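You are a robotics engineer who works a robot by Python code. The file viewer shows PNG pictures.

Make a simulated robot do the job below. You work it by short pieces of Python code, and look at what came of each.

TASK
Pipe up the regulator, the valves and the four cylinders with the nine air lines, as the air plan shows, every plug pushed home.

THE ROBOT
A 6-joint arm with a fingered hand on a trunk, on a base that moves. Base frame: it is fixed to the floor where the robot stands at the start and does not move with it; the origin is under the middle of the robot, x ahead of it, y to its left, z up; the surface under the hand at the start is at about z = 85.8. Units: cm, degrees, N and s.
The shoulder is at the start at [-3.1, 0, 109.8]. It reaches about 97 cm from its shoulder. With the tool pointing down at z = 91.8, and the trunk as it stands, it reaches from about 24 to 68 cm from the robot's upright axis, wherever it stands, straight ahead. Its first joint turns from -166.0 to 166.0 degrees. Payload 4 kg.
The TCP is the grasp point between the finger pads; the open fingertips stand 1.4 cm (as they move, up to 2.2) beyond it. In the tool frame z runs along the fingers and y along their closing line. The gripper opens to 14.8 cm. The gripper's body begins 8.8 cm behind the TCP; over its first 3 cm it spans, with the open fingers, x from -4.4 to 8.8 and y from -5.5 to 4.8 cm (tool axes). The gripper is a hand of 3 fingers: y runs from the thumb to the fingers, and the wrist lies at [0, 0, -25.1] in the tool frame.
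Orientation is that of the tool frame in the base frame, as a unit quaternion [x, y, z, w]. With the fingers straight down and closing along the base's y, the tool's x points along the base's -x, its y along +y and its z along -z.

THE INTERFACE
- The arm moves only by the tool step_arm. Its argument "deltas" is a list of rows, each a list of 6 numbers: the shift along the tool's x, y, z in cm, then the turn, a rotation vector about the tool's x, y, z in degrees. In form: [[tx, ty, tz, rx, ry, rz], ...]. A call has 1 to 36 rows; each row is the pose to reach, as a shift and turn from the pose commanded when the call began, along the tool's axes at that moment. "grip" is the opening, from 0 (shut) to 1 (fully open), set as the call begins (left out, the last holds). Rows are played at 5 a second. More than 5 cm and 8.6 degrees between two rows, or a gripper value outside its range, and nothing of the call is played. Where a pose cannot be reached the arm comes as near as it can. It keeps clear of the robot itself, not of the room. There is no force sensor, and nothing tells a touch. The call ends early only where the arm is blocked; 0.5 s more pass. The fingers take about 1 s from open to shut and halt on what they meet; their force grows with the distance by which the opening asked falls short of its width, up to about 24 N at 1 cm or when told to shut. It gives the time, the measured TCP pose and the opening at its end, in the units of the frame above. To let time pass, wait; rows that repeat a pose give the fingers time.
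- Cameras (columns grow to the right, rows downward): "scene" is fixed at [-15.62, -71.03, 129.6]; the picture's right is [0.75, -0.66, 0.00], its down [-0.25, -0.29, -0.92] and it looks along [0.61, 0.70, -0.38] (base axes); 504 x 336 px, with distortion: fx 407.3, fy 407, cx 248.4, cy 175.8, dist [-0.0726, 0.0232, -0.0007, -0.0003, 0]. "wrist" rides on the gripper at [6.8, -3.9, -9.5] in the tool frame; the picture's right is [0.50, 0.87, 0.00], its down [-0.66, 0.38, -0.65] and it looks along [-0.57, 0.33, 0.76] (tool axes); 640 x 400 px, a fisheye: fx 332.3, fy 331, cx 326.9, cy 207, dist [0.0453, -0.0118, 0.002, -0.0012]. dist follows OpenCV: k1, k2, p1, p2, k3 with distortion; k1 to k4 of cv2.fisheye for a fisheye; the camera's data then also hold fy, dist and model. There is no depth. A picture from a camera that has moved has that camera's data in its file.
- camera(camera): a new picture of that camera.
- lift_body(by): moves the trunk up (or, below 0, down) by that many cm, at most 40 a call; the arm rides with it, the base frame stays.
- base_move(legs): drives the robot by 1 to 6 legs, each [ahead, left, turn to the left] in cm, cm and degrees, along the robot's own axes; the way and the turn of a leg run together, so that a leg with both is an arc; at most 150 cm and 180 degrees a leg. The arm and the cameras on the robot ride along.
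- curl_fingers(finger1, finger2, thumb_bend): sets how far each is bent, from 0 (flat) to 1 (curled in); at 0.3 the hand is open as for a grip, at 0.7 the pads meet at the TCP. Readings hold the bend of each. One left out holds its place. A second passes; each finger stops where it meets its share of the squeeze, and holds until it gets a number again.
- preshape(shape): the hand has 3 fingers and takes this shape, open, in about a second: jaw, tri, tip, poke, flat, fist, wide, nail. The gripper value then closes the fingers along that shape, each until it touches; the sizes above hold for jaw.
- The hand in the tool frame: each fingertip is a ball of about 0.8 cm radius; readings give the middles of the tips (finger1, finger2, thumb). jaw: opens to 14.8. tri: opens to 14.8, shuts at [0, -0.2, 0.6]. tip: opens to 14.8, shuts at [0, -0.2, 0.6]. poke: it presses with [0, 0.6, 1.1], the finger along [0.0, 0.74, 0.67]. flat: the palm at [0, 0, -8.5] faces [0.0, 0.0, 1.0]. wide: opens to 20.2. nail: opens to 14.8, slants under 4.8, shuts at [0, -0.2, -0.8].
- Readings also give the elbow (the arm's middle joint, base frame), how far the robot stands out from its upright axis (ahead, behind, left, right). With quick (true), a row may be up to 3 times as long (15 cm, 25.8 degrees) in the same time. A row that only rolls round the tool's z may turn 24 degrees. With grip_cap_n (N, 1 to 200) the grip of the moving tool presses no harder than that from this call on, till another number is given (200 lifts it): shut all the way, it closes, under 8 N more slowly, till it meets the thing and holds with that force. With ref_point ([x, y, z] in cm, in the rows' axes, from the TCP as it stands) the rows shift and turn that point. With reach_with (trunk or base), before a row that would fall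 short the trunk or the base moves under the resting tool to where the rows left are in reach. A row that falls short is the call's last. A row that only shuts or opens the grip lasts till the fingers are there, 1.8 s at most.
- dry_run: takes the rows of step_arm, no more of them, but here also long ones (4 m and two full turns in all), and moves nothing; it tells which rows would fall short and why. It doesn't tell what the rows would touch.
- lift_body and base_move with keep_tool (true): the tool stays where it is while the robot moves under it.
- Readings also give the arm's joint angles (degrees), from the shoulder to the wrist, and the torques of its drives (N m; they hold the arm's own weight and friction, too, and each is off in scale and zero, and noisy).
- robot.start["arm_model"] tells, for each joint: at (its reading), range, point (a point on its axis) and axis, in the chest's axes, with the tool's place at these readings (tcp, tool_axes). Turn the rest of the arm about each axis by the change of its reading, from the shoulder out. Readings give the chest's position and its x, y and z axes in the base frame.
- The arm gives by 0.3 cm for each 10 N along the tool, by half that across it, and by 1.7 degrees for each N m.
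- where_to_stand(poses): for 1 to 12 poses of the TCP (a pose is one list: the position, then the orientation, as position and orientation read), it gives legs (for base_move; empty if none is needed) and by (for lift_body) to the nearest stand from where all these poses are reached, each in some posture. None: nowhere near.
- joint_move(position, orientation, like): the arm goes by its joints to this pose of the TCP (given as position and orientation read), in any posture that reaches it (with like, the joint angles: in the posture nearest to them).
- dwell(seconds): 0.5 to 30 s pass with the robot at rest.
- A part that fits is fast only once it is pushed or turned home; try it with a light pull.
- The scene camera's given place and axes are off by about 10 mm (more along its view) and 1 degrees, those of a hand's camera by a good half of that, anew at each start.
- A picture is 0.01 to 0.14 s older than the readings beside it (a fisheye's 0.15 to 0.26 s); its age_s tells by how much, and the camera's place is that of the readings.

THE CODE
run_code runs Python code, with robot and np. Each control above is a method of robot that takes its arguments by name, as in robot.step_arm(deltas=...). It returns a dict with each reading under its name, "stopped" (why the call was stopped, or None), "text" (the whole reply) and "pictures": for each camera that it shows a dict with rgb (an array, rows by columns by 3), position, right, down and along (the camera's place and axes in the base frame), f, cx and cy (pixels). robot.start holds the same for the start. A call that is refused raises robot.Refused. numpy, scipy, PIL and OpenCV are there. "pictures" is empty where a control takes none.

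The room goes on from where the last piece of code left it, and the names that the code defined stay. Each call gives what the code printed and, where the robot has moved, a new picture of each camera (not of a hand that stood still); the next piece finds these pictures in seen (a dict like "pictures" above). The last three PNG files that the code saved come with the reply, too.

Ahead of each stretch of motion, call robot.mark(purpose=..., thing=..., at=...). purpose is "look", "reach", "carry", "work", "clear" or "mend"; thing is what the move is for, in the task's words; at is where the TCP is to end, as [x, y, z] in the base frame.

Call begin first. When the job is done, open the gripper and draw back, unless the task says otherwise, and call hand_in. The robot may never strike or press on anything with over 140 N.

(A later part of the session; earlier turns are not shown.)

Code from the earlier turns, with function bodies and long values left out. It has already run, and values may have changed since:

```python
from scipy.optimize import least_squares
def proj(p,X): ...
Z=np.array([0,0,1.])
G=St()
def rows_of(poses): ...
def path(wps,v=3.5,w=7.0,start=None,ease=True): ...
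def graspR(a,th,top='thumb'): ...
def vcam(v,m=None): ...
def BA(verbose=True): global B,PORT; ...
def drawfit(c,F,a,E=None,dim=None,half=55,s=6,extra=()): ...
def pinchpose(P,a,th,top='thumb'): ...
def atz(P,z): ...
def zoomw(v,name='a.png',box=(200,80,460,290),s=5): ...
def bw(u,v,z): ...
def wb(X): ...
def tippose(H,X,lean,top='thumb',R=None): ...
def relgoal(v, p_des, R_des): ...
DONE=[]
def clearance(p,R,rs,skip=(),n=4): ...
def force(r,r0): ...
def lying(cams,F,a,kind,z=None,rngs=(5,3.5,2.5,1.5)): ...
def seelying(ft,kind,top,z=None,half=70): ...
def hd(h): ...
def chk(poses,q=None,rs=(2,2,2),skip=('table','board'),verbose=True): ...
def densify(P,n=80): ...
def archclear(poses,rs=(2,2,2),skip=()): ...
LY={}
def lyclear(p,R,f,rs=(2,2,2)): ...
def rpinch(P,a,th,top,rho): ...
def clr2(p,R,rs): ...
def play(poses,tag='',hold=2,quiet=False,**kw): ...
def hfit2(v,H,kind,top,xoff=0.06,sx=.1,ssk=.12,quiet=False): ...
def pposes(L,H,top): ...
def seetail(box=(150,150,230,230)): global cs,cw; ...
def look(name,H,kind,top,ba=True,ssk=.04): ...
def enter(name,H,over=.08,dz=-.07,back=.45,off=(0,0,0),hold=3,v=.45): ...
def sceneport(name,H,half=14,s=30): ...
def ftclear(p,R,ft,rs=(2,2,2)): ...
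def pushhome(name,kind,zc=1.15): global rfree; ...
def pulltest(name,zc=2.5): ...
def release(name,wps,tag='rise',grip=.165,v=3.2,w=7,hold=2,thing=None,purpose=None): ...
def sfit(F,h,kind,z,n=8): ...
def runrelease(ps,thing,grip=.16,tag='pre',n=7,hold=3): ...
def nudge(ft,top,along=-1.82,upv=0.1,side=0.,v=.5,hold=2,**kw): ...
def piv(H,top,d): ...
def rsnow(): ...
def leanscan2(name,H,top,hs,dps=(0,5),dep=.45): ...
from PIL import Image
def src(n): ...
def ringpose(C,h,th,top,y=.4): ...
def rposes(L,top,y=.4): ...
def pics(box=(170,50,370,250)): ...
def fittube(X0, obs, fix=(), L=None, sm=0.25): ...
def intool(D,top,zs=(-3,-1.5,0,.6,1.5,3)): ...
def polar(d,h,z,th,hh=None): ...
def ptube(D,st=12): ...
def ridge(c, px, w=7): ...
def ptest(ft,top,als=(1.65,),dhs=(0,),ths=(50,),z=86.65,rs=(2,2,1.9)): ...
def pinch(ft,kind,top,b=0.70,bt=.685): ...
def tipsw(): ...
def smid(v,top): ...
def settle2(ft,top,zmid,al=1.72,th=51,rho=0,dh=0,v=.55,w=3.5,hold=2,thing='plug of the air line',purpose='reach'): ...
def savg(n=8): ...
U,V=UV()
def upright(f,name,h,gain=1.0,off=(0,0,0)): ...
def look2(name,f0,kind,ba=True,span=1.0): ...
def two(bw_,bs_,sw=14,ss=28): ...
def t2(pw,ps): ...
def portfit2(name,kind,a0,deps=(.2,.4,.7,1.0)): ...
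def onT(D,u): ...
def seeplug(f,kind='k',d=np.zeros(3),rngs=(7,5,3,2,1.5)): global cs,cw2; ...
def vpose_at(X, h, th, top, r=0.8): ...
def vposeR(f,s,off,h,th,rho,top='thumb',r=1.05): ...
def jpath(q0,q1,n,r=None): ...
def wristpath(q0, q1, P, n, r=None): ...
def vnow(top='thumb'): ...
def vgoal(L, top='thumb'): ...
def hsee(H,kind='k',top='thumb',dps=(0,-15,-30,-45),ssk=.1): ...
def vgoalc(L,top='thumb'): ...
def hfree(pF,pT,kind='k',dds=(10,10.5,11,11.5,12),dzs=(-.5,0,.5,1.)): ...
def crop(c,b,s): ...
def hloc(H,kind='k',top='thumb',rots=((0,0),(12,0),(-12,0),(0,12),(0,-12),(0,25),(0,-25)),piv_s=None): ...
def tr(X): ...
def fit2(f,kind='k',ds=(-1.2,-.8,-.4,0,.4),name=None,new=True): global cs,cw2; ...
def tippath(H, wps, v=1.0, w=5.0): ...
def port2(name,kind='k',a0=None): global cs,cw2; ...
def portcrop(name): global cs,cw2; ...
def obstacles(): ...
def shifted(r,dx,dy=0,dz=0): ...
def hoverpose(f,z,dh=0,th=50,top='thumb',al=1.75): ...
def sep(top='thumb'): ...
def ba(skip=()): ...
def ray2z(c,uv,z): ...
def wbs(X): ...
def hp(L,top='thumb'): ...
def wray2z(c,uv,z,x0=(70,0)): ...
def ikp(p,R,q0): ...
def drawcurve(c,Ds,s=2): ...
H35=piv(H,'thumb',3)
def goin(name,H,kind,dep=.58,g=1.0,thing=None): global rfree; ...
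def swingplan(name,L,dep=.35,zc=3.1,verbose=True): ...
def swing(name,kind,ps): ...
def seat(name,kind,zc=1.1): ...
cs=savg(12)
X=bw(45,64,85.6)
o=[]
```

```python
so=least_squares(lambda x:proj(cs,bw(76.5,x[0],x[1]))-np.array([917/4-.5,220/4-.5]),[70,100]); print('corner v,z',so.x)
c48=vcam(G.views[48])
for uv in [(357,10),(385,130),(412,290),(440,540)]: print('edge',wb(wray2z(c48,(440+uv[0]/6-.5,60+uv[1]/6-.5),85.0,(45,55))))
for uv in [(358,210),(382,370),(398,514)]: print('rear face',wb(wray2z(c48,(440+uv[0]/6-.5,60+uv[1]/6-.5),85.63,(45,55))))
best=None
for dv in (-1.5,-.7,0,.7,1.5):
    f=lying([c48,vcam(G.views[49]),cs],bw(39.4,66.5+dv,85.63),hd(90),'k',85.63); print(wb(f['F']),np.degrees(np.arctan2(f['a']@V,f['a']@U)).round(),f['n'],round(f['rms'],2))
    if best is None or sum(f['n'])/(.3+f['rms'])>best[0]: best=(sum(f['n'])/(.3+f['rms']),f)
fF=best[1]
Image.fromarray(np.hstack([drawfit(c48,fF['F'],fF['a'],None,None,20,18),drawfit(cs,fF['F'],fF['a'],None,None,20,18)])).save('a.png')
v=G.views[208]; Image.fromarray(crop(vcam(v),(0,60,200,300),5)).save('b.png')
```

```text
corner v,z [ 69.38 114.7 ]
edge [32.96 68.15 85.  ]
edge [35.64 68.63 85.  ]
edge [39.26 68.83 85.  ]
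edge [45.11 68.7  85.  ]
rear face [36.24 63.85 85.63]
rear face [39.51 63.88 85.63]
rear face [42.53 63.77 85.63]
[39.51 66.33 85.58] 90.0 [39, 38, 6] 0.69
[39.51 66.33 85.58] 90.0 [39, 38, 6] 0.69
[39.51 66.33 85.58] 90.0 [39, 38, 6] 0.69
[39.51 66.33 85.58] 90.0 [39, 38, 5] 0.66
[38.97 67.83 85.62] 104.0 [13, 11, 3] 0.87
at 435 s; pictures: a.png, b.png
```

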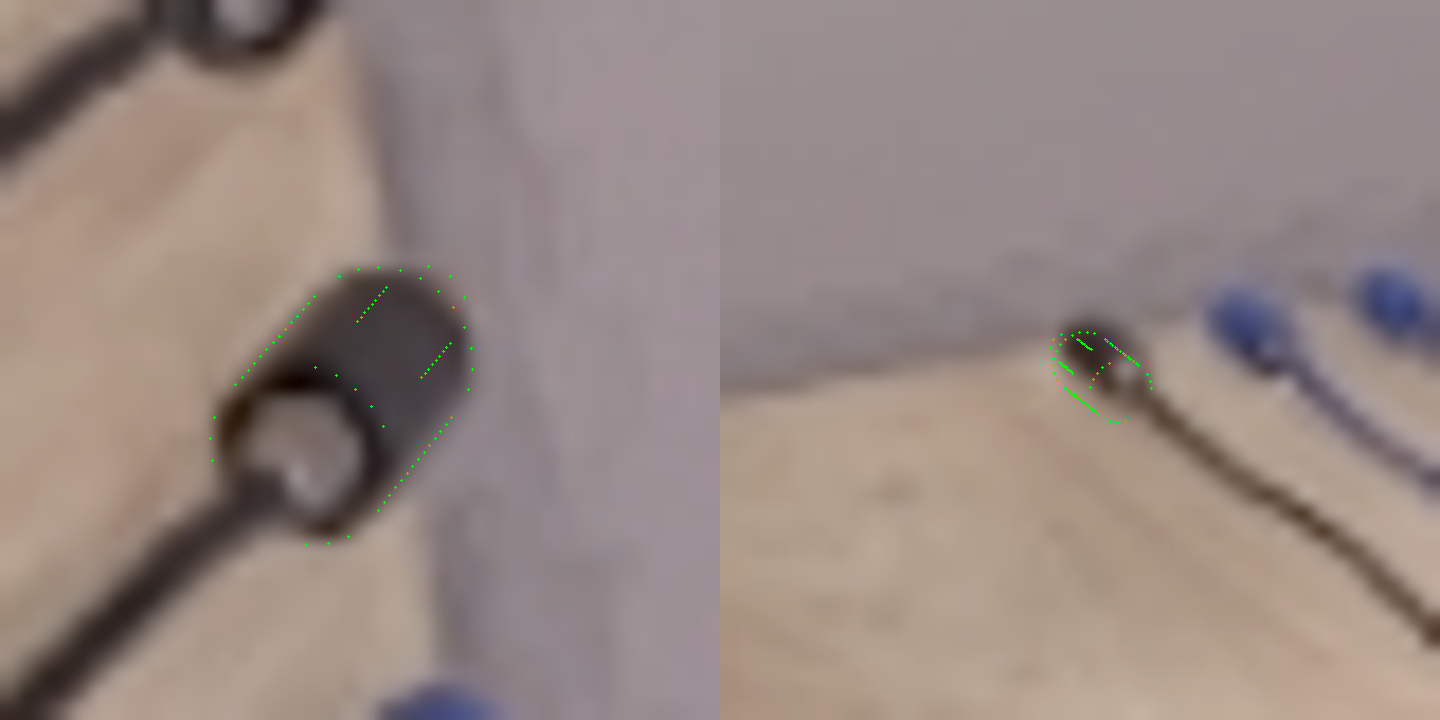

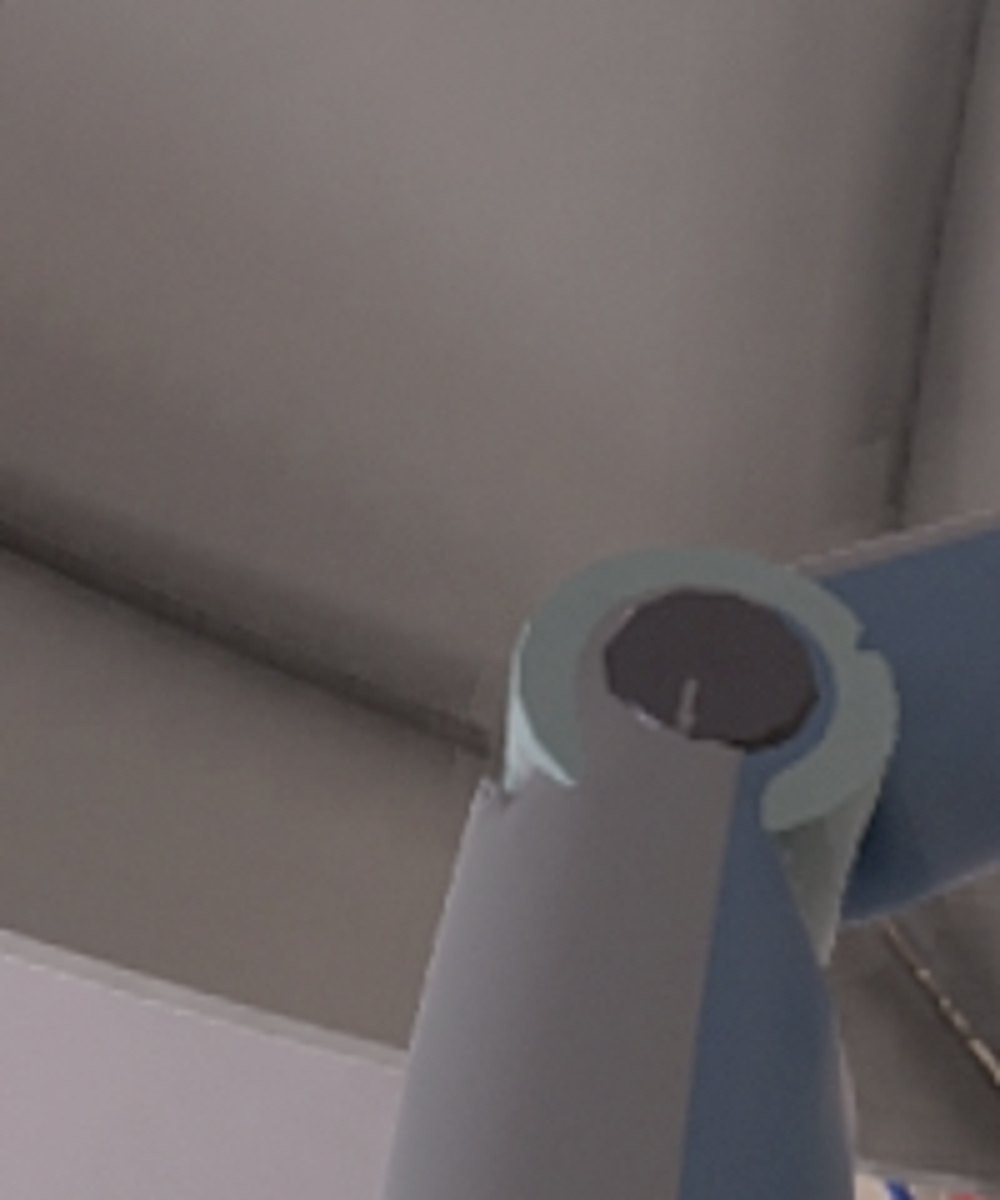

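```python
_obs3=obstacles
def obstacles(): return _obs3()+[('wall2',[-50,68.8,0],[200,200,300])]
fN=dict(F=bw(42.55,66.3,85.63),a=hd(90))
for th in (22,30,36,42,50):
    for du in (0,-.2,-.6,-1.2):
        p,R=pinchpose(bw(39.5+du,64.55,85.85),hd(90),th)
        rs=(1.75,1.75,1.8)
        print(th,du,'neigh',lyclear(p,R,fN,rs),'own',lyclear(p,R,fF,rs),clearance(p,R,rs,('table',),1),np.round(ikp(p,R,[60,50,0,60,40,60,110])) if du==0 else '')
for L in (160,180,200,215,235,250):
    p,R=tippose(H35,PORT['FJin']-Z*.4,hd(L)); q=ikp(p,R,[20,20,0,120,70,45,-140])
    print(L,clearance(p,R,(1.4,1.4,1.9),skip=('c_FJin',),n=2),archclear([(p,R)],(1.4,1.4,1.9))[0],np.round(q))
```

```text
22 0 neigh (-0.45, 'f1.2') own (0.03, 'th.2') [(-0.47, 'th.0', 'wall2')] [-44.  65.   0.  38.   9.  53. 138.   0.]
22 -0.2 neigh (-0.3, 'f1.2') own (-0.14, 'f1.2') [(-0.47, 'th.0', 'wall2')] 
22 -0.6 neigh (-0.03, 'f1.2') own (-0.53, 'f1.2') [(-0.47, 'th.0', 'wall2')] 
22 -1.2 neigh (0.41, 'f1.1') own (-0.85, 'f1.2') [(-0.47, 'th.0', 'wall2')] 
30 0 neigh (-0.48, 'f1.2') own (0.05, 'f2.2') [(0.29, 'th.1', 'wall2')] [-42.  59.   0.  52.  20.  40. 127.   0.]
30 -0.2 neigh (-0.33, 'f1.2') own (-0.14, 'f1.2') [(0.29, 'th.1', 'wall2')] 
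30 -0.6 neigh (-0.05, 'f1.2') own (-0.54, 'f1.2') [(0.29, 'th.1', 'wall2')] 
30 -1.2 neigh (0.38, 'f1.2') own (-0.85, 'f1.2') [(0.29, 'th.1', 'wall2')] 
36 0 neigh (-0.5, 'f1.2') own (0.05, 'f2.2') [(0.66, 'th.1', 'wall2')] [-41.  57.   0.  60.  33.  33. 114.   0.]
36 -0.2 neigh (-0.35, 'f1.2') own (-0.15, 'f1.2') [(0.66, 'th.1', 'wall2')] 
36 -0.6 neigh (-0.14, 'f1.1') own (-0.54, 'f1.2') [(0.66, 'th.1', 'wall2')] 
36 -1.2 neigh (0.31, 'f1.1') own (-0.85, 'f1.2') [(0.66, 'th.1', 'wall2')] 
42 0 neigh (-0.55, 'f1.1') own (0.05, 'f2.2') [(1.06, 'th.1', 'wall2')] [-39.  56.   0.  66.  50.  29.  97.   0.]
42 -0.2 neigh (-0.49, 'f1.1') own (-0.15, 'f1.2') [(1.06, 'th.1', 'wall2')] 
42 -0.6 neigh (-0.27, 'f1.1') own (-0.54, 'f1.2') [(1.06, 'th.1', 'wall2')] 
42 -1.2 neigh (0.22, 'f1.1') own (-0.85, 'f1.2') [(1.06, 'th.1', 'wall2')] 
50 0 neigh (-0.78, 'f1.1') own (0.05, 'f2.2') [(1.63, 'th.1', 'wall2')] [-37.  55.   0.  71.  76.  28.  71.   0.]
50 -0.2 neigh (-0.7, 'f1.1') own (-0.15, 'f1.2') [(1.63, 'th.1', 'wall2')] 
50 -0.6 neigh (-0.42, 'f1.1') own (-0.54, 'f1.2') [(1.63, 'th.1', 'wall2')] 
50 -1.2 neigh (0.0, 'f1.1') own (-0.85, 'f1.2') [(1.63, 'th.1', 'wall2')] 
160 [(1.51, 'th.2', 'FJ'), (2.85, 'th.2', 'FJrod')] (5.8, 'f2.0', 'K1', 0) [ -25.   10.    0.  139.  275.   34. -227.    0.]
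180 [(1.55, 'th.2', 'FJ'), (2.85, 'th.2', 'FJrod')] (4.5, 'f2.0', 'K1', 0) [ -18.    6.    0.  146.  244.   23. -220.    0.]
200 [(1.46, 'th.2', 'FJ'), (2.9, 'th.2', 'FJrod')] (3.6, 'f2.0', 'K1', 0) [  -7.    4.    0.  148.  187.   16. -191.    0.]
215 [(1.37, 'th.2', 'FJ'), (3.04, 'th.2', 'FJrod')] (2.7, 'f2.0', 'K1', 0) [   2.    5.    0.  147.  137.   18. -161.    0.]
235 [(1.35, 'th.2', 'FJ'), (3.26, 'th.2', 'FJrod')] (1.5, 'f2.0', 'K1', 0) [  11.    8.    0.  141.   94.   28. -144.    0.]
250 [(1.4, 'th.2', 'FJ'), (2.96, 'th.0', 'P_BJin')] (0.0, 'palm', 'K1', 0) [  15.   11.    0.  135.   75.   36. -141.    0.]
at 435 s; pictures: none, as the robot has not moved
```

```python
p1=atz(G.p,G.r['position'][2]+.1); R1=G.R
wps=[(p1+bw(-.1,-.2,3.2),R1),(p1+bw(-1.2,-2.2,8.5),R1)]+hp([(38,-13.5,108.5,225,0),(36,-2,111,185,0),(36,16,107,135,10),(38,42,99,95,28),(39.4,61.5,91.5,90,36),(39.4,64.2,88.0,90,36)])
ps=[(p1,R1)]*2+path(wps,v=3.8,w=8,start=(p1,R1)); Q=chk(ps,skip=('table','c_HDout')); print(archclear(ps)); print(np.round(Q[::3,:7]))
```

```text
rows 33 end q [-41.  54.   0.  61.  32.  34. 115.] min margin [123.  64.  99.  35. 131.  47.  57.] min q6 34 max step 13 err 0.00 clear ((0.85, 'th.1', 'wall2'), 32)
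[(-1.3, 'body', 'K3', 0), (6.2, 'f1.0', 'K1', 1)]
[[ 24.  20.   0. 110.   5.  42. -76.]
 [ 26.  14.   0. 108.   5.  50. -77.]
 [ 31.   2.   0. 107.   5.  63. -70.]
 [ 24.  -3.   0. 109.   4.  66. -38.]
 [ 10.  -6.   0. 112.   2.  67.  -0.]
 [ -1.  -2.   0. 109.   4.  68.  34.]
 [-11.   4.   0. 106.  10.  65.  64.]
 [-19.  12.   0. 102.  19.  56.  82.]
 [-27.  21.   0.  98.  28.  44.  98.]
 [-34.  32.   0.  86.  32.  38. 106.]
 [-39.  46.   0.  70.  33.  34. 113.]]
at 435 s; pictures: none, as the robot has not moved
```

```python
DONE.append('HDout')
robot.mark(purpose='clear',thing='air line at HOLD-DOWN OUT',at=(p1+Z*8).tolist())
r=robot.step_arm(deltas=rows_of(ps[:7]),grip=.165); G.r=r; G.p,G.R=ps[6][0].copy(),ps[6][1]; assert not r['stopped']
robot.mark(purpose='reach',thing='far plug of the last black air line',at=ps[-1][0].tolist())
play(ps[7:],tag='hover',hold=3,grip=.148)
pics((170,80,400,290)); fF2=seelying(fF,'k','thumb',85.6)
```

```text
t 442.5 pos [49.55, 57.1, 89.16] err [-0.01  0.04  0.2 ] rot err [0.37 0.15 0.09] gap 2.23 stopped None
  tips [[1.66, 0.91, 0.62], [-1.62, 0.92, 0.64], [-0.01, -1.91, 0.5]] bend [0.64, 0.64, 0.64] 
  q [-40.5, 54.2, 0.0, 61.5, 33.0, 33.8, 114.5] tau [-2.51, -27.02, -0.2, -6.79, 0.34, -0.46, -0.05]
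lying [39.54 66.27 85.57] heading 90.8 phi 52.6 skew -0.7 | along -2.11 up 2.42 side 0.21 n [37] rms 0.64
at 443 s; pictures: scene, wrist, w.png, s.png, a.png
```

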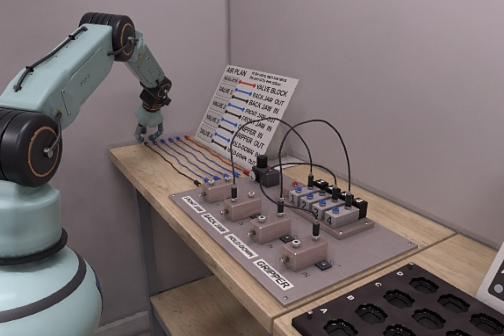

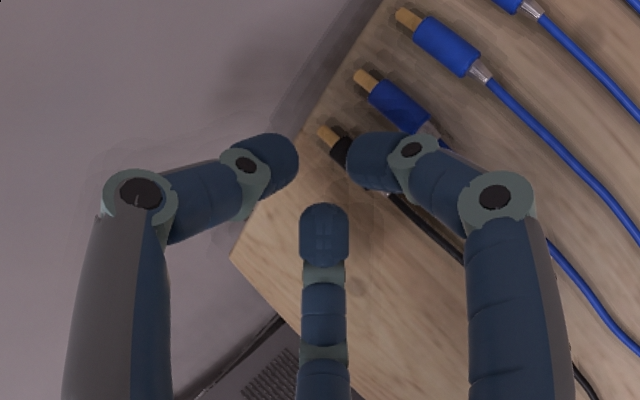

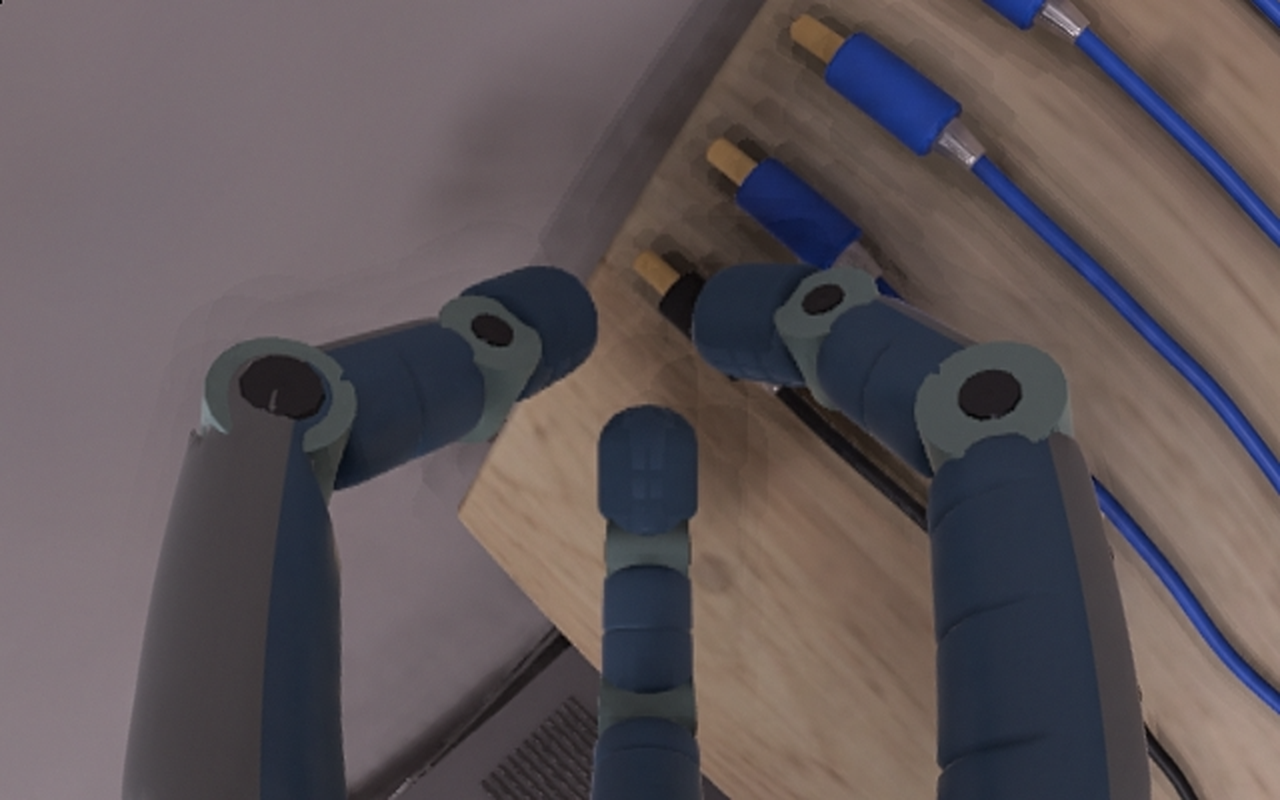

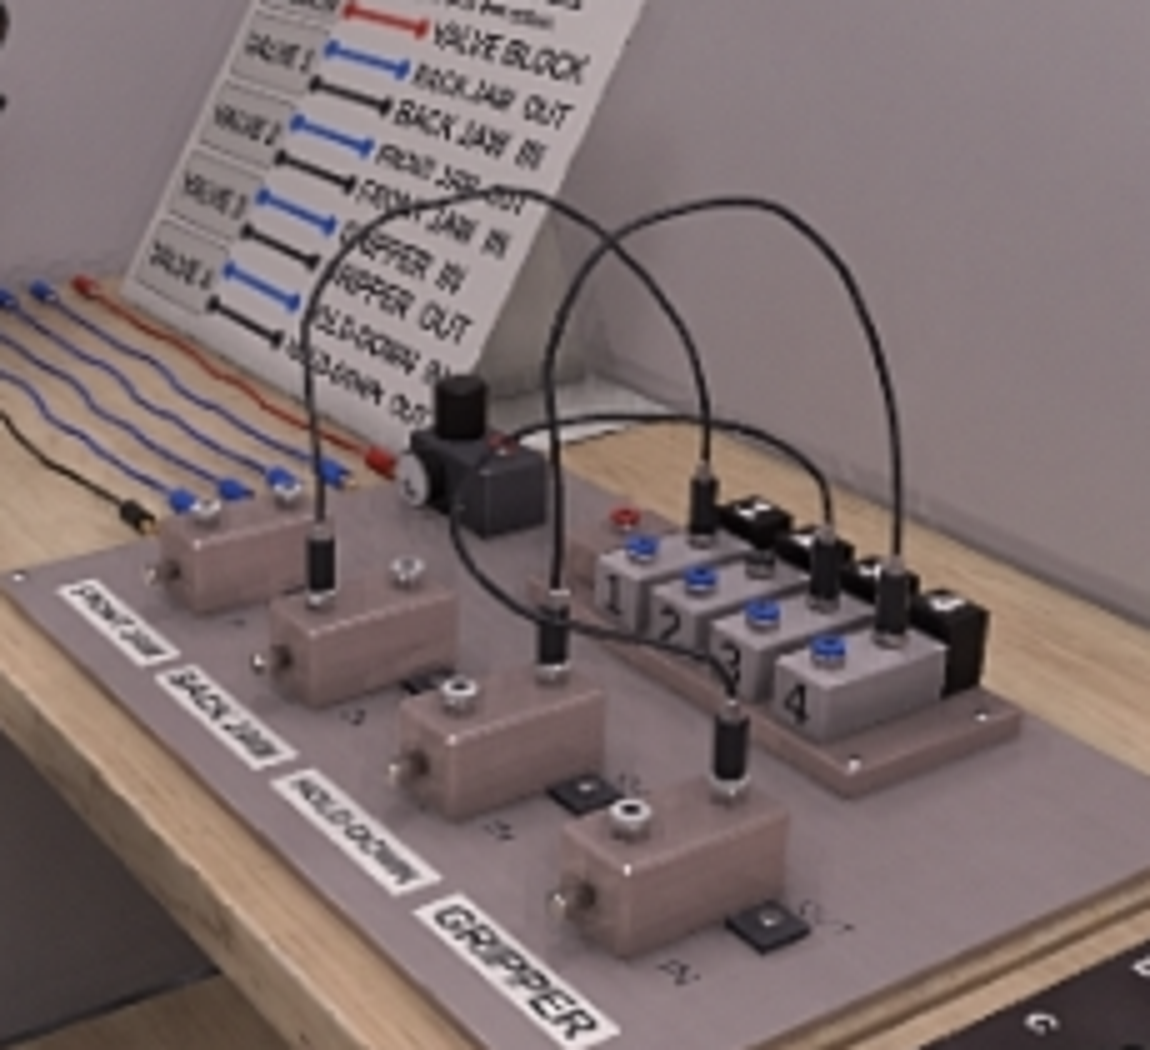

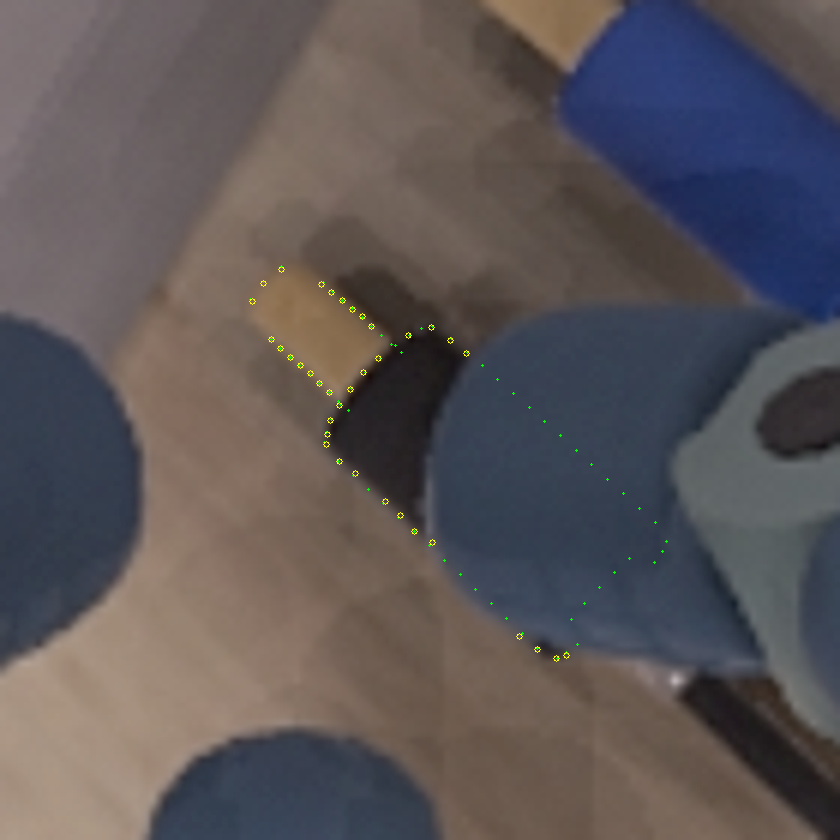

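```python
cw=vcam(G.views[-1]); LYF={}
for k,u in (('B_a',42.55),('B_b',45.6)):
    f=lying([cw],bw(u,66.3,85.6),hd(90),'b',85.6); LYF[k]=f; print(k,wb(f['F']),np.degrees(np.arctan2(f['a']@V,f['a']@U)).round(1),f['n'],round(f['rms'],2))
def rollfar(ft,du=-1.8,th0=34,al=1.72,dv=0):
    vw=G.views[-1]; P=wb(ft['F']-ft['a']*al); h=np.degrees(np.arctan2(ft['a']@V,ft['a']@U)); z=P[2]; out=[]
    for d,dz,th,s in [(-.15,1.3,th0,0),(-.5,.85,th0,0),(du*.68,.7,(th0+50)/2,.6),(du,.52,50,1)]:
        R=graspR(hd(h),th); out.append(relgoal(vw,bw(P[0]+d,P[1]+dv*s,z+dz)-R.apply(smid(vw,'thumb')),R))
    return out
wps=rollfar(fF2); ps=path(wps,v=.7,w=4.5); chk(ps,skip=('table',),rs=rsnow()); print([lyclear(p,R,LYF['B_a'],rsnow())[0] for p,R in ps])
r0=G.r; play(ps,tag='roll',hold=2); print(force(G.r,r0))
fF3=seelying(dict(fF2,F=fF2['F']+bw(-1.5,0,0)),'k','thumb',85.57)
```

```text
B_a [42.64 66.3  85.52] 90.6 [43] 0.75
B_b [45.76 66.29 85.57] 90.1 [54] 0.56
rows 8 end q [-39.  54.   0.  74.  78.  28.  69.] min margin [123.  61.  99.  55.  86.  79.  53.] min q6 27 max step 14 err 0.02 clear ((0.4, 'th.1', 'wall2'), 2)
[1.05, 0.54, 0.14, 0.24, 0.39, 0.48, 0.56, 0.57]
t 444.7 pos [47.98, 57.29, 87.19] err [-0.02 -0.13  0.08] rot err [ 0.21 -0.11  0.25] gap 2.23 stopped None
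  tips [[1.66, 0.91, 0.62], [-1.62, 0.92, 0.64], [-0.01, -1.91, 0.5]] bend [0.64, 0.64, 0.64] 
  q [-38.5, 53.4, 0.0, 74.4, 77.9, 27.8, 68.2] tau [-1.9, -25.09, -0.08, -6.7, 0.4, 0.28, -0.05]
[ 2.3   1.21 -0.77]
lying [37.9  66.25 85.56] heading 96.7 phi 40.0 skew -5.8 | along -1.74 up 0.48 side 0.28 n [35] rms 0.60
at 445 s; pictures: scene, wrist, a.png
```

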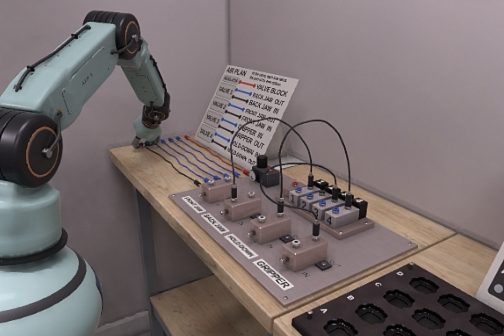

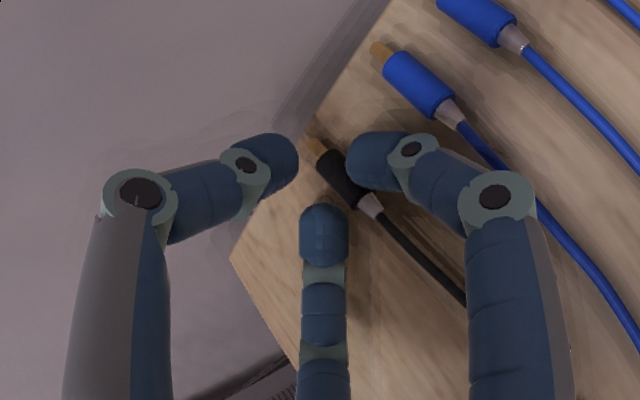

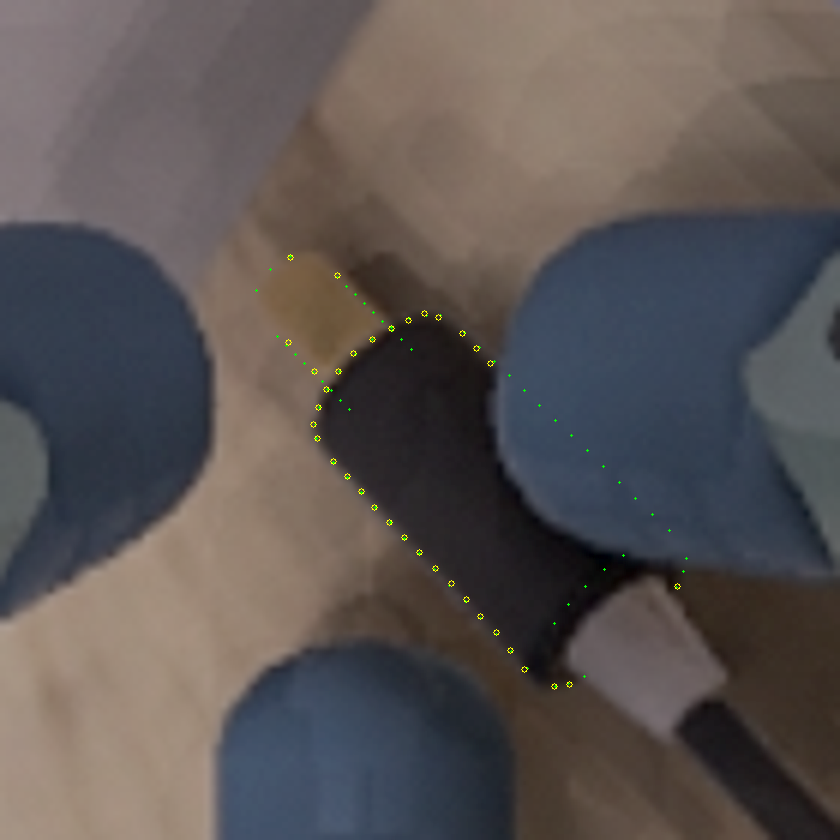

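```python
def touch(ft,dh=0,al=1.72,up=.09,th=51,thing='plug of the air line'):
    r0=G.r; zp=(ft['F']-ft['a']*al)[2]
    settle2(ft,'thumb',zp+up,al=al,th=th,dh=dh,v=.3,hold=3,thing=thing); print('force',force(G.r,r0)); return r0
r0=touch(fF3,dh=-3,thing='far plug of the last black air line'); fF4=seelying(fF3,'k','thumb',85.56)
```

```text
settle [ 0.3   0.03 -0.38]
t 446.3 pos [48.21, 57.45, 86.86] err [-0.09  0.05  0.13] rot err [ 0.15  0.07 -0.11] gap 2.23 stopped None
  tips [[1.66, 0.91, 0.62], [-1.62, 0.92, 0.64], [-0.01, -1.91, 0.5]] bend [0.65, 0.65, 0.64] 
  q [-37.4, 54.9, 0.0, 72.2, 76.7, 31.1, 67.6] tau [-1.71, -23.98, -0.09, -5.12, 0.16, -0.09, 0.01]
force [-0.35  0.51  2.53]
lying [37.81 66.33 85.4 ] heading 96.6 phi 38.6 skew -3.2 | along -1.79 up 0.27 side -0.07 n [38] rms 0.97
at 446 s; pictures: scene, wrist, a.png
```

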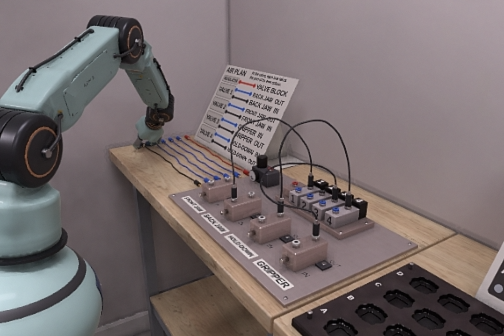

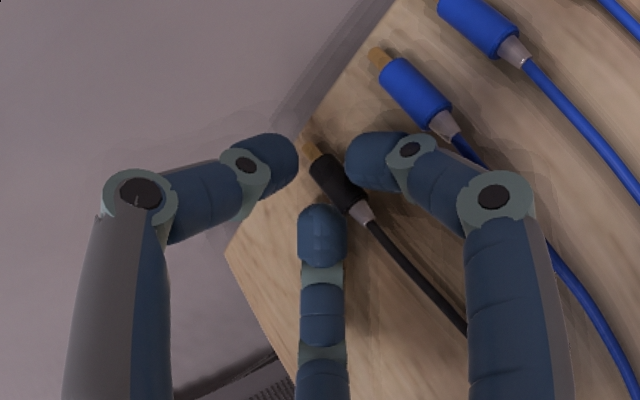

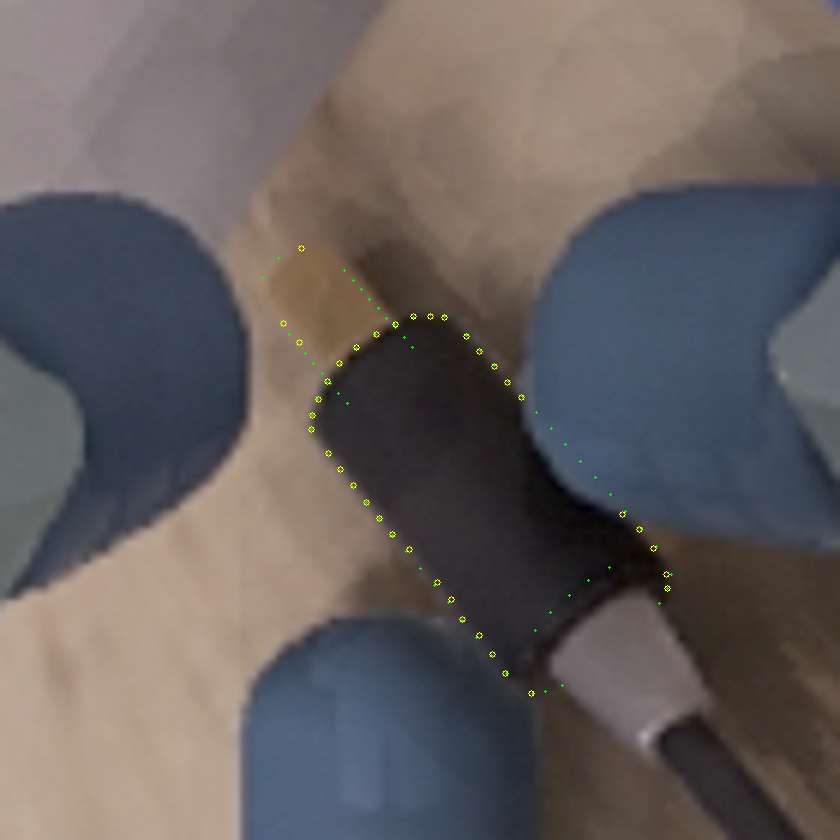

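```python
def pick(ft,kind,thing,dest,drift=(0,0)):
    H=pinch(ft,kind,'thumb'); s=sep(); print('sep',s)
    if not 2.3<s<2.63: return H
    robot.mark(purpose='carry',thing=thing,at=(PORT[dest]+Z*3).tolist()); p0=G.p.copy()
    play([(p0+bw(drift[0]*k,drift[1]*k,dz),G.R) for k,dz in [(0,.4),(.15,1.0),(.5,1.8),(1,2.6)]],tag='lift',hold=1)
    print('sep',sep()); return hsee(H,kind,'thumb',dps=(0,-10,10))
H=pick(fF4,'k','far plug of the last black air line to FRONT JAW IN','FJin',(-.3,-.3))
```

```text
t 447.2 pos [48.23, 57.43, 86.88] err [-0.07  0.03  0.15] rot err [ 0.15  0.07 -0.11] gap 1.3 stopped None
  tips [[1.34, 0.66, 0.71], [-1.33, 0.66, 0.63], [-0.01, -1.91, 0.5]] bend [0.66, 0.66, 0.64] 
  q [-37.4, 55.0, 0.0, 72.2, 76.7, 31.1, 67.6] tau [-2.61, -25.19, -0.17, -5.75, 0.32, 0.2, 0.01]
r [1.49 1.48 1.91]
in hand F [-0.16 -0.16  2.33] a [-0.08 -0.6   0.8 ] phi 36.8 skew -4.8 | along -1.83 up 0.34 side -0.01 n [30] rms 0.72
sep 2.67
at 447 s; pictures: scene, wrist, a.png
```

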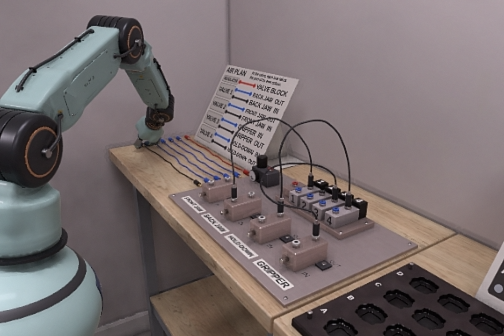

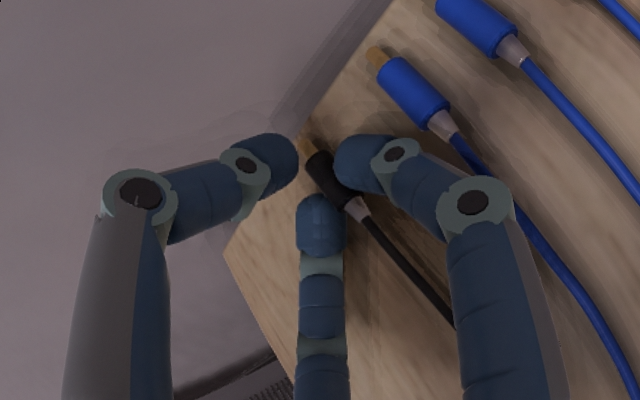

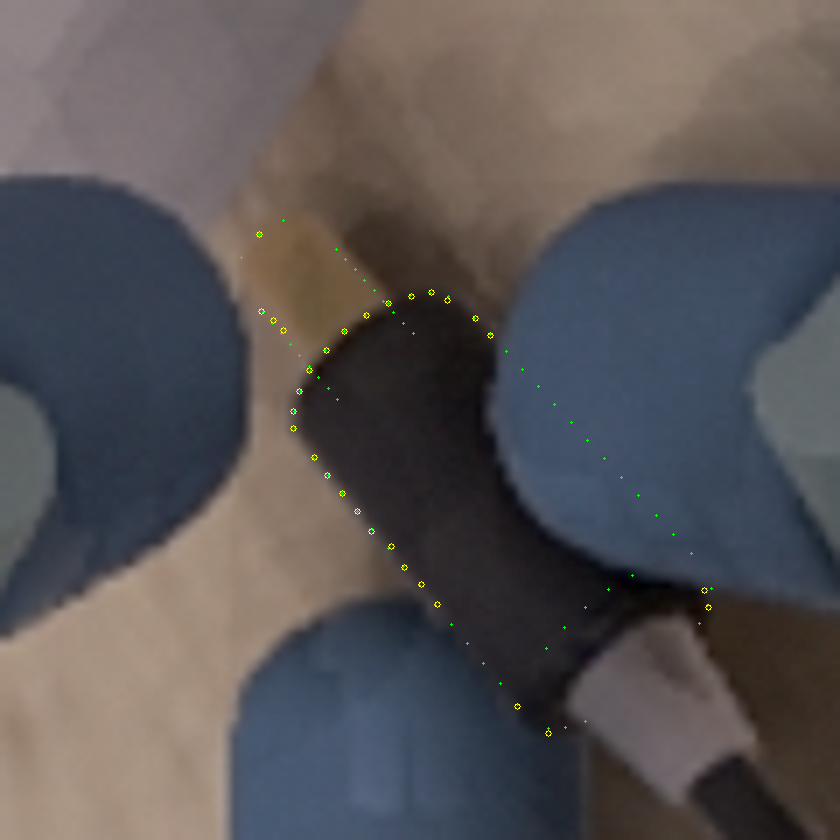

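```python
print(force(G.r,r0))
ims=[zoomw(G.views[i],None,(280,120,410,250),4) for i in (194,198,211,len(G.views)-1,199,212,82,144)]
Image.fromarray(np.vstack([np.hstack(ims[:4]),np.hstack(ims[4:])])).save('a.png')
for i in (194,198,211,len(G.views)-1,82,144): print(i,G.views[i]['r'].get('opening'),{k:v for k,v in G.views[i]['r'].items() if 'bend' in k or 'grip' in k})
print([k for k in G.r])
```

```text
[ 0.28 -0.16  0.94]
194 None {'bend': [0.65, 0.66, 0.64]}
198 None {'bend': [0.66, 0.66, 0.64]}
211 None {'bend': [0.66, 0.66, 0.64]}
223 None {'bend': [0.66, 0.66, 0.64]}
82 None {'bend': [0.66, 0.66, 0.64]}
144 None {'bend': [0.66, 0.66, 0.64]}
['stopped', 'text', 'time_s', 'position', 'orientation', 'finger_gap', 'shape', 'bend', 'fingertips', 'joint angles', 'joint torques', 'elbow', 'trunk travel left (down, up)', 'robot x, y, heading', 'stands out', 'chest position', 'chest axes', 'pictures']
at 447 s; pictures: none, as the robot has not moved
```

View /tmp/a.png

```text
The path /tmp/a.png does not exist. Please provide a valid path.
```

```python
ims=[zoomw(G.views[i],None,(280,120,410,250),4) for i in (194,198,211,len(G.views)-1,199,212,82,144)]
print([m.shape for m in ims])
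Image.fromarray(np.vstack([np.hstack(ims[:4]),np.hstack(ims[4:])])).resize((1600,800)).save('a.png')
```

```text
[(520, 520, 3), (520, 520, 3), (520, 520, 3), (520, 520, 3), (520, 520, 3), (520, 520, 3), (520, 520, 3), (520, 520, 3)]
at 447 s; pictures: a.png
```

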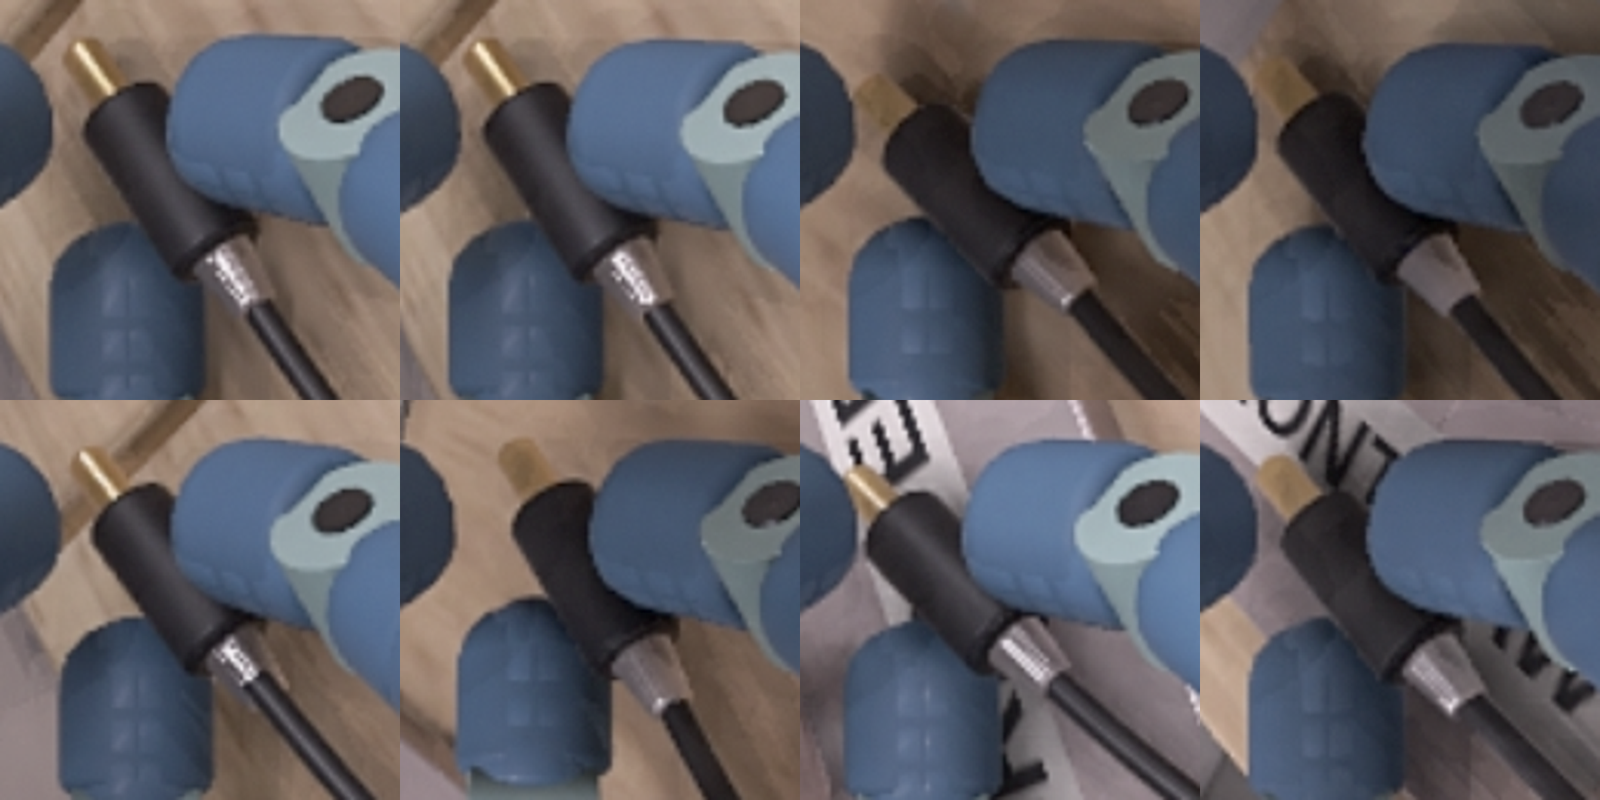

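```python
def lift(H,kind,thing,dest,drift=(0,0)):
    robot.mark(purpose='carry',thing=thing,at=(PORT[dest]+Z*3).tolist()); p0=G.p.copy()
    play([(p0+bw(drift[0]*k,drift[1]*k,dz),G.R) for k,dz in [(0,.4),(.15,1.0),(.5,1.8),(1,2.6)]],tag='lift',hold=1)
    print('sep',sep()); return hsee(H,kind,'thumb',dps=(0,-10,10))
def pick(ft,kind,thing,dest,drift=(0,0)):
    H=pinch(ft,kind,'thumb'); s=sep(); print('sep',s)
    return lift(H,kind,thing,dest,drift) if 2.3<s<2.72 else H
H=lift(H,'k','far plug of the last black air line to FRONT JAW IN','FJin',(-.3,-.3))
```

```text
t 448.4 pos [48.07, 57.11, 89.52] err [ 0.12 -0.04  0.19] rot err [ 0.14  0.02 -0.26] gap 1.32 stopped None
  tips [[1.34, 0.66, 0.71], [-1.35, 0.68, 0.67], [-0.01, -1.91, 0.5]] bend [0.66, 0.66, 0.64] 
  q [-37.6, 51.8, 0.0, 73.9, 74.5, 31.3, 70.4] tau [-1.68, -25.22, 0.06, -7.08, 0.3, 0.26, 0.06]
sep 2.69
in hand F [-0.04 -0.16  2.22] a [-0.05 -0.6   0.8 ] phi 36.8 skew -2.9 | along -1.72 up 0.25 side 0.05 n [39] rms 0.47
in hand F [-0.04 -0.16  2.22] a [-0.05 -0.6   0.8 ] phi 36.8 skew -2.9 | along -1.72 up 0.25 side 0.05 n [39] rms 0.46
in hand F [-0.06 -0.15  2.25] a [-0.06 -0.6   0.8 ] phi 36.7 skew -3.2 | along -1.74 up 0.28 side 0.04 n [39] rms 0.49
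BEST phi 36.8 skew -2.9 | along -1.72 up 0.25 side 0.05 n [39] rms 0.46 world F [37.72 66.21 88.13] [-0.11  0.99 -0.04] r [1.49 1.51 1.91]
at 448 s; pictures: scene, wrist, a.png
```

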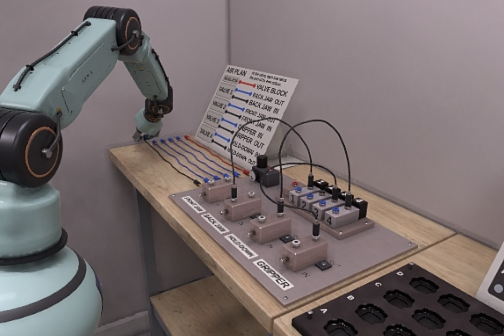

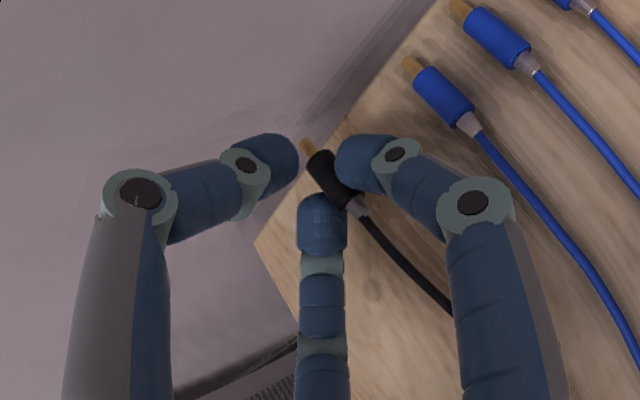

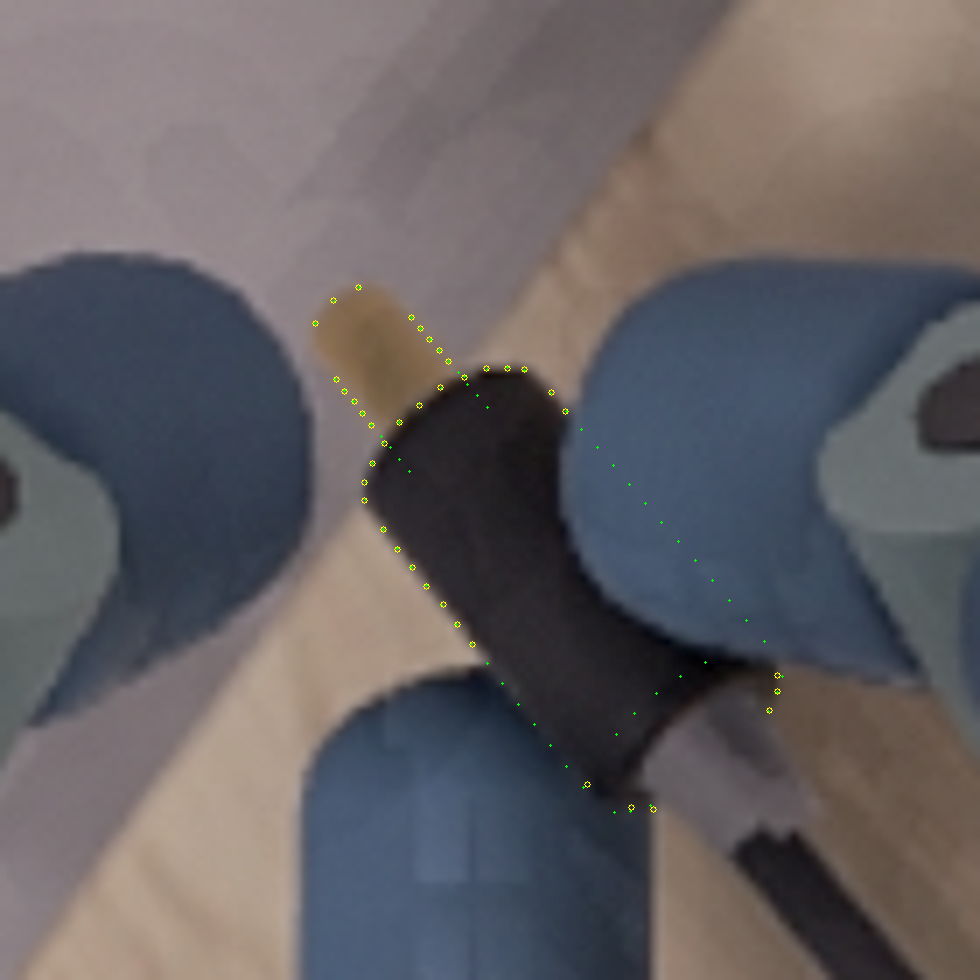

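```python
pd=G.p-Z*2.5; R1=G.R; fN=LY['K2']; Pn=wb(fN['F']-fN['a']*1.72); print(Pn,wb(G.p))
wps=[(pd+bw(0,-.3,2.5),R1)]+hp([(37.5,58,93,100,35),(37,46,96,150,8),(37.5,34,96,215,4),(39,25.5,92.5,262,18),(Pn[0],Pn[1],87.9,270,22)])
ps=[(pd,R1)]*2+path(wps,v=3.6,w=8,start=(pd,R1)); Q=chk(ps,skip=('table',)); print(archclear(ps)[0]); print(np.round(Q[::3,:7]))
```

```text
[39.41 23.07 85.68] [37.8  64.32 89.33]
rows 29 end q [-28.  34.   0.  97. -25.  58. -35.] min margin [126.  63.  99.  50.  87.  50.  73.] min q6 31 max step 19 err 0.01 clear ((1.84, 'th.1', 'wall2'), 0)
(16.3, 'th.0', 'K1', 27)
[[-37.  55.   0.  73.  77.  31.  67.]
 [-38.  48.   0.  74.  57.  33.  85.]
 [-37.  42.   0.  73.  28.  48.  97.]
 [-37.  40.   0.  70.  14.  60.  87.]
 [-38.  38.   0.  72.   2.  65.  73.]
 [-36.  33.   0.  80.  -0.  63.  48.]
 [-34.  29.   0.  88.  -3.  60.  24.]
 [-31.  27.   0.  91.  -7.  61.   0.]
 [-30.  29.   0.  92. -13.  64. -21.]
 [-29.  32.   0.  96. -23.  60. -35.]]
at 448 s; pictures: none, as the robot has not moved
```

```python
robot.mark(purpose='mend',thing='lay the far plug of the last black air line back',at=pd.tolist())
play(path([(pd,R1)],v=1.0,ease=True),tag='down',hold=1,quiet=True)
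r=robot.step_arm(deltas=rows_of(ps[:4]),grip=.16); G.r=r; G.p,G.R=ps[3][0].copy(),ps[3][1]; assert not r['stopped']
robot.mark(purpose='reach',thing='near plug of the last black air line',at=ps[-1][0].tolist())
play(ps[4:],tag='hover',hold=3,grip=.15)
pics((120,100,330,250)); fN=seelying(LY['K2'],'k','thumb',85.65)
```

```text
t 457.5 pos [42.67, 15.7, 88.81] err [ 0.06 -0.    0.05] rot err [-0.1   0.02 -0.03] gap 2.2 stopped None
  tips [[1.57, 0.89, 0.63], [-1.57, 0.85, 0.65], [-0.02, -1.93, 0.61]] bend [0.64, 0.64, 0.64] 
  q [-28.3, 33.9, 0.0, 96.6, -25.2, 58.8, -35.4] tau [-1.39, -20.96, -0.12, -5.31, -0.21, 0.27, 0.08]
lying [39.56 21.29 85.65] heading -89.6 phi 67.1 skew -0.4 | along -1.89 up 2.19 side -0.04 n [52] rms 0.52
at 458 s; pictures: scene, wrist, w.png, s.png, a.png
```

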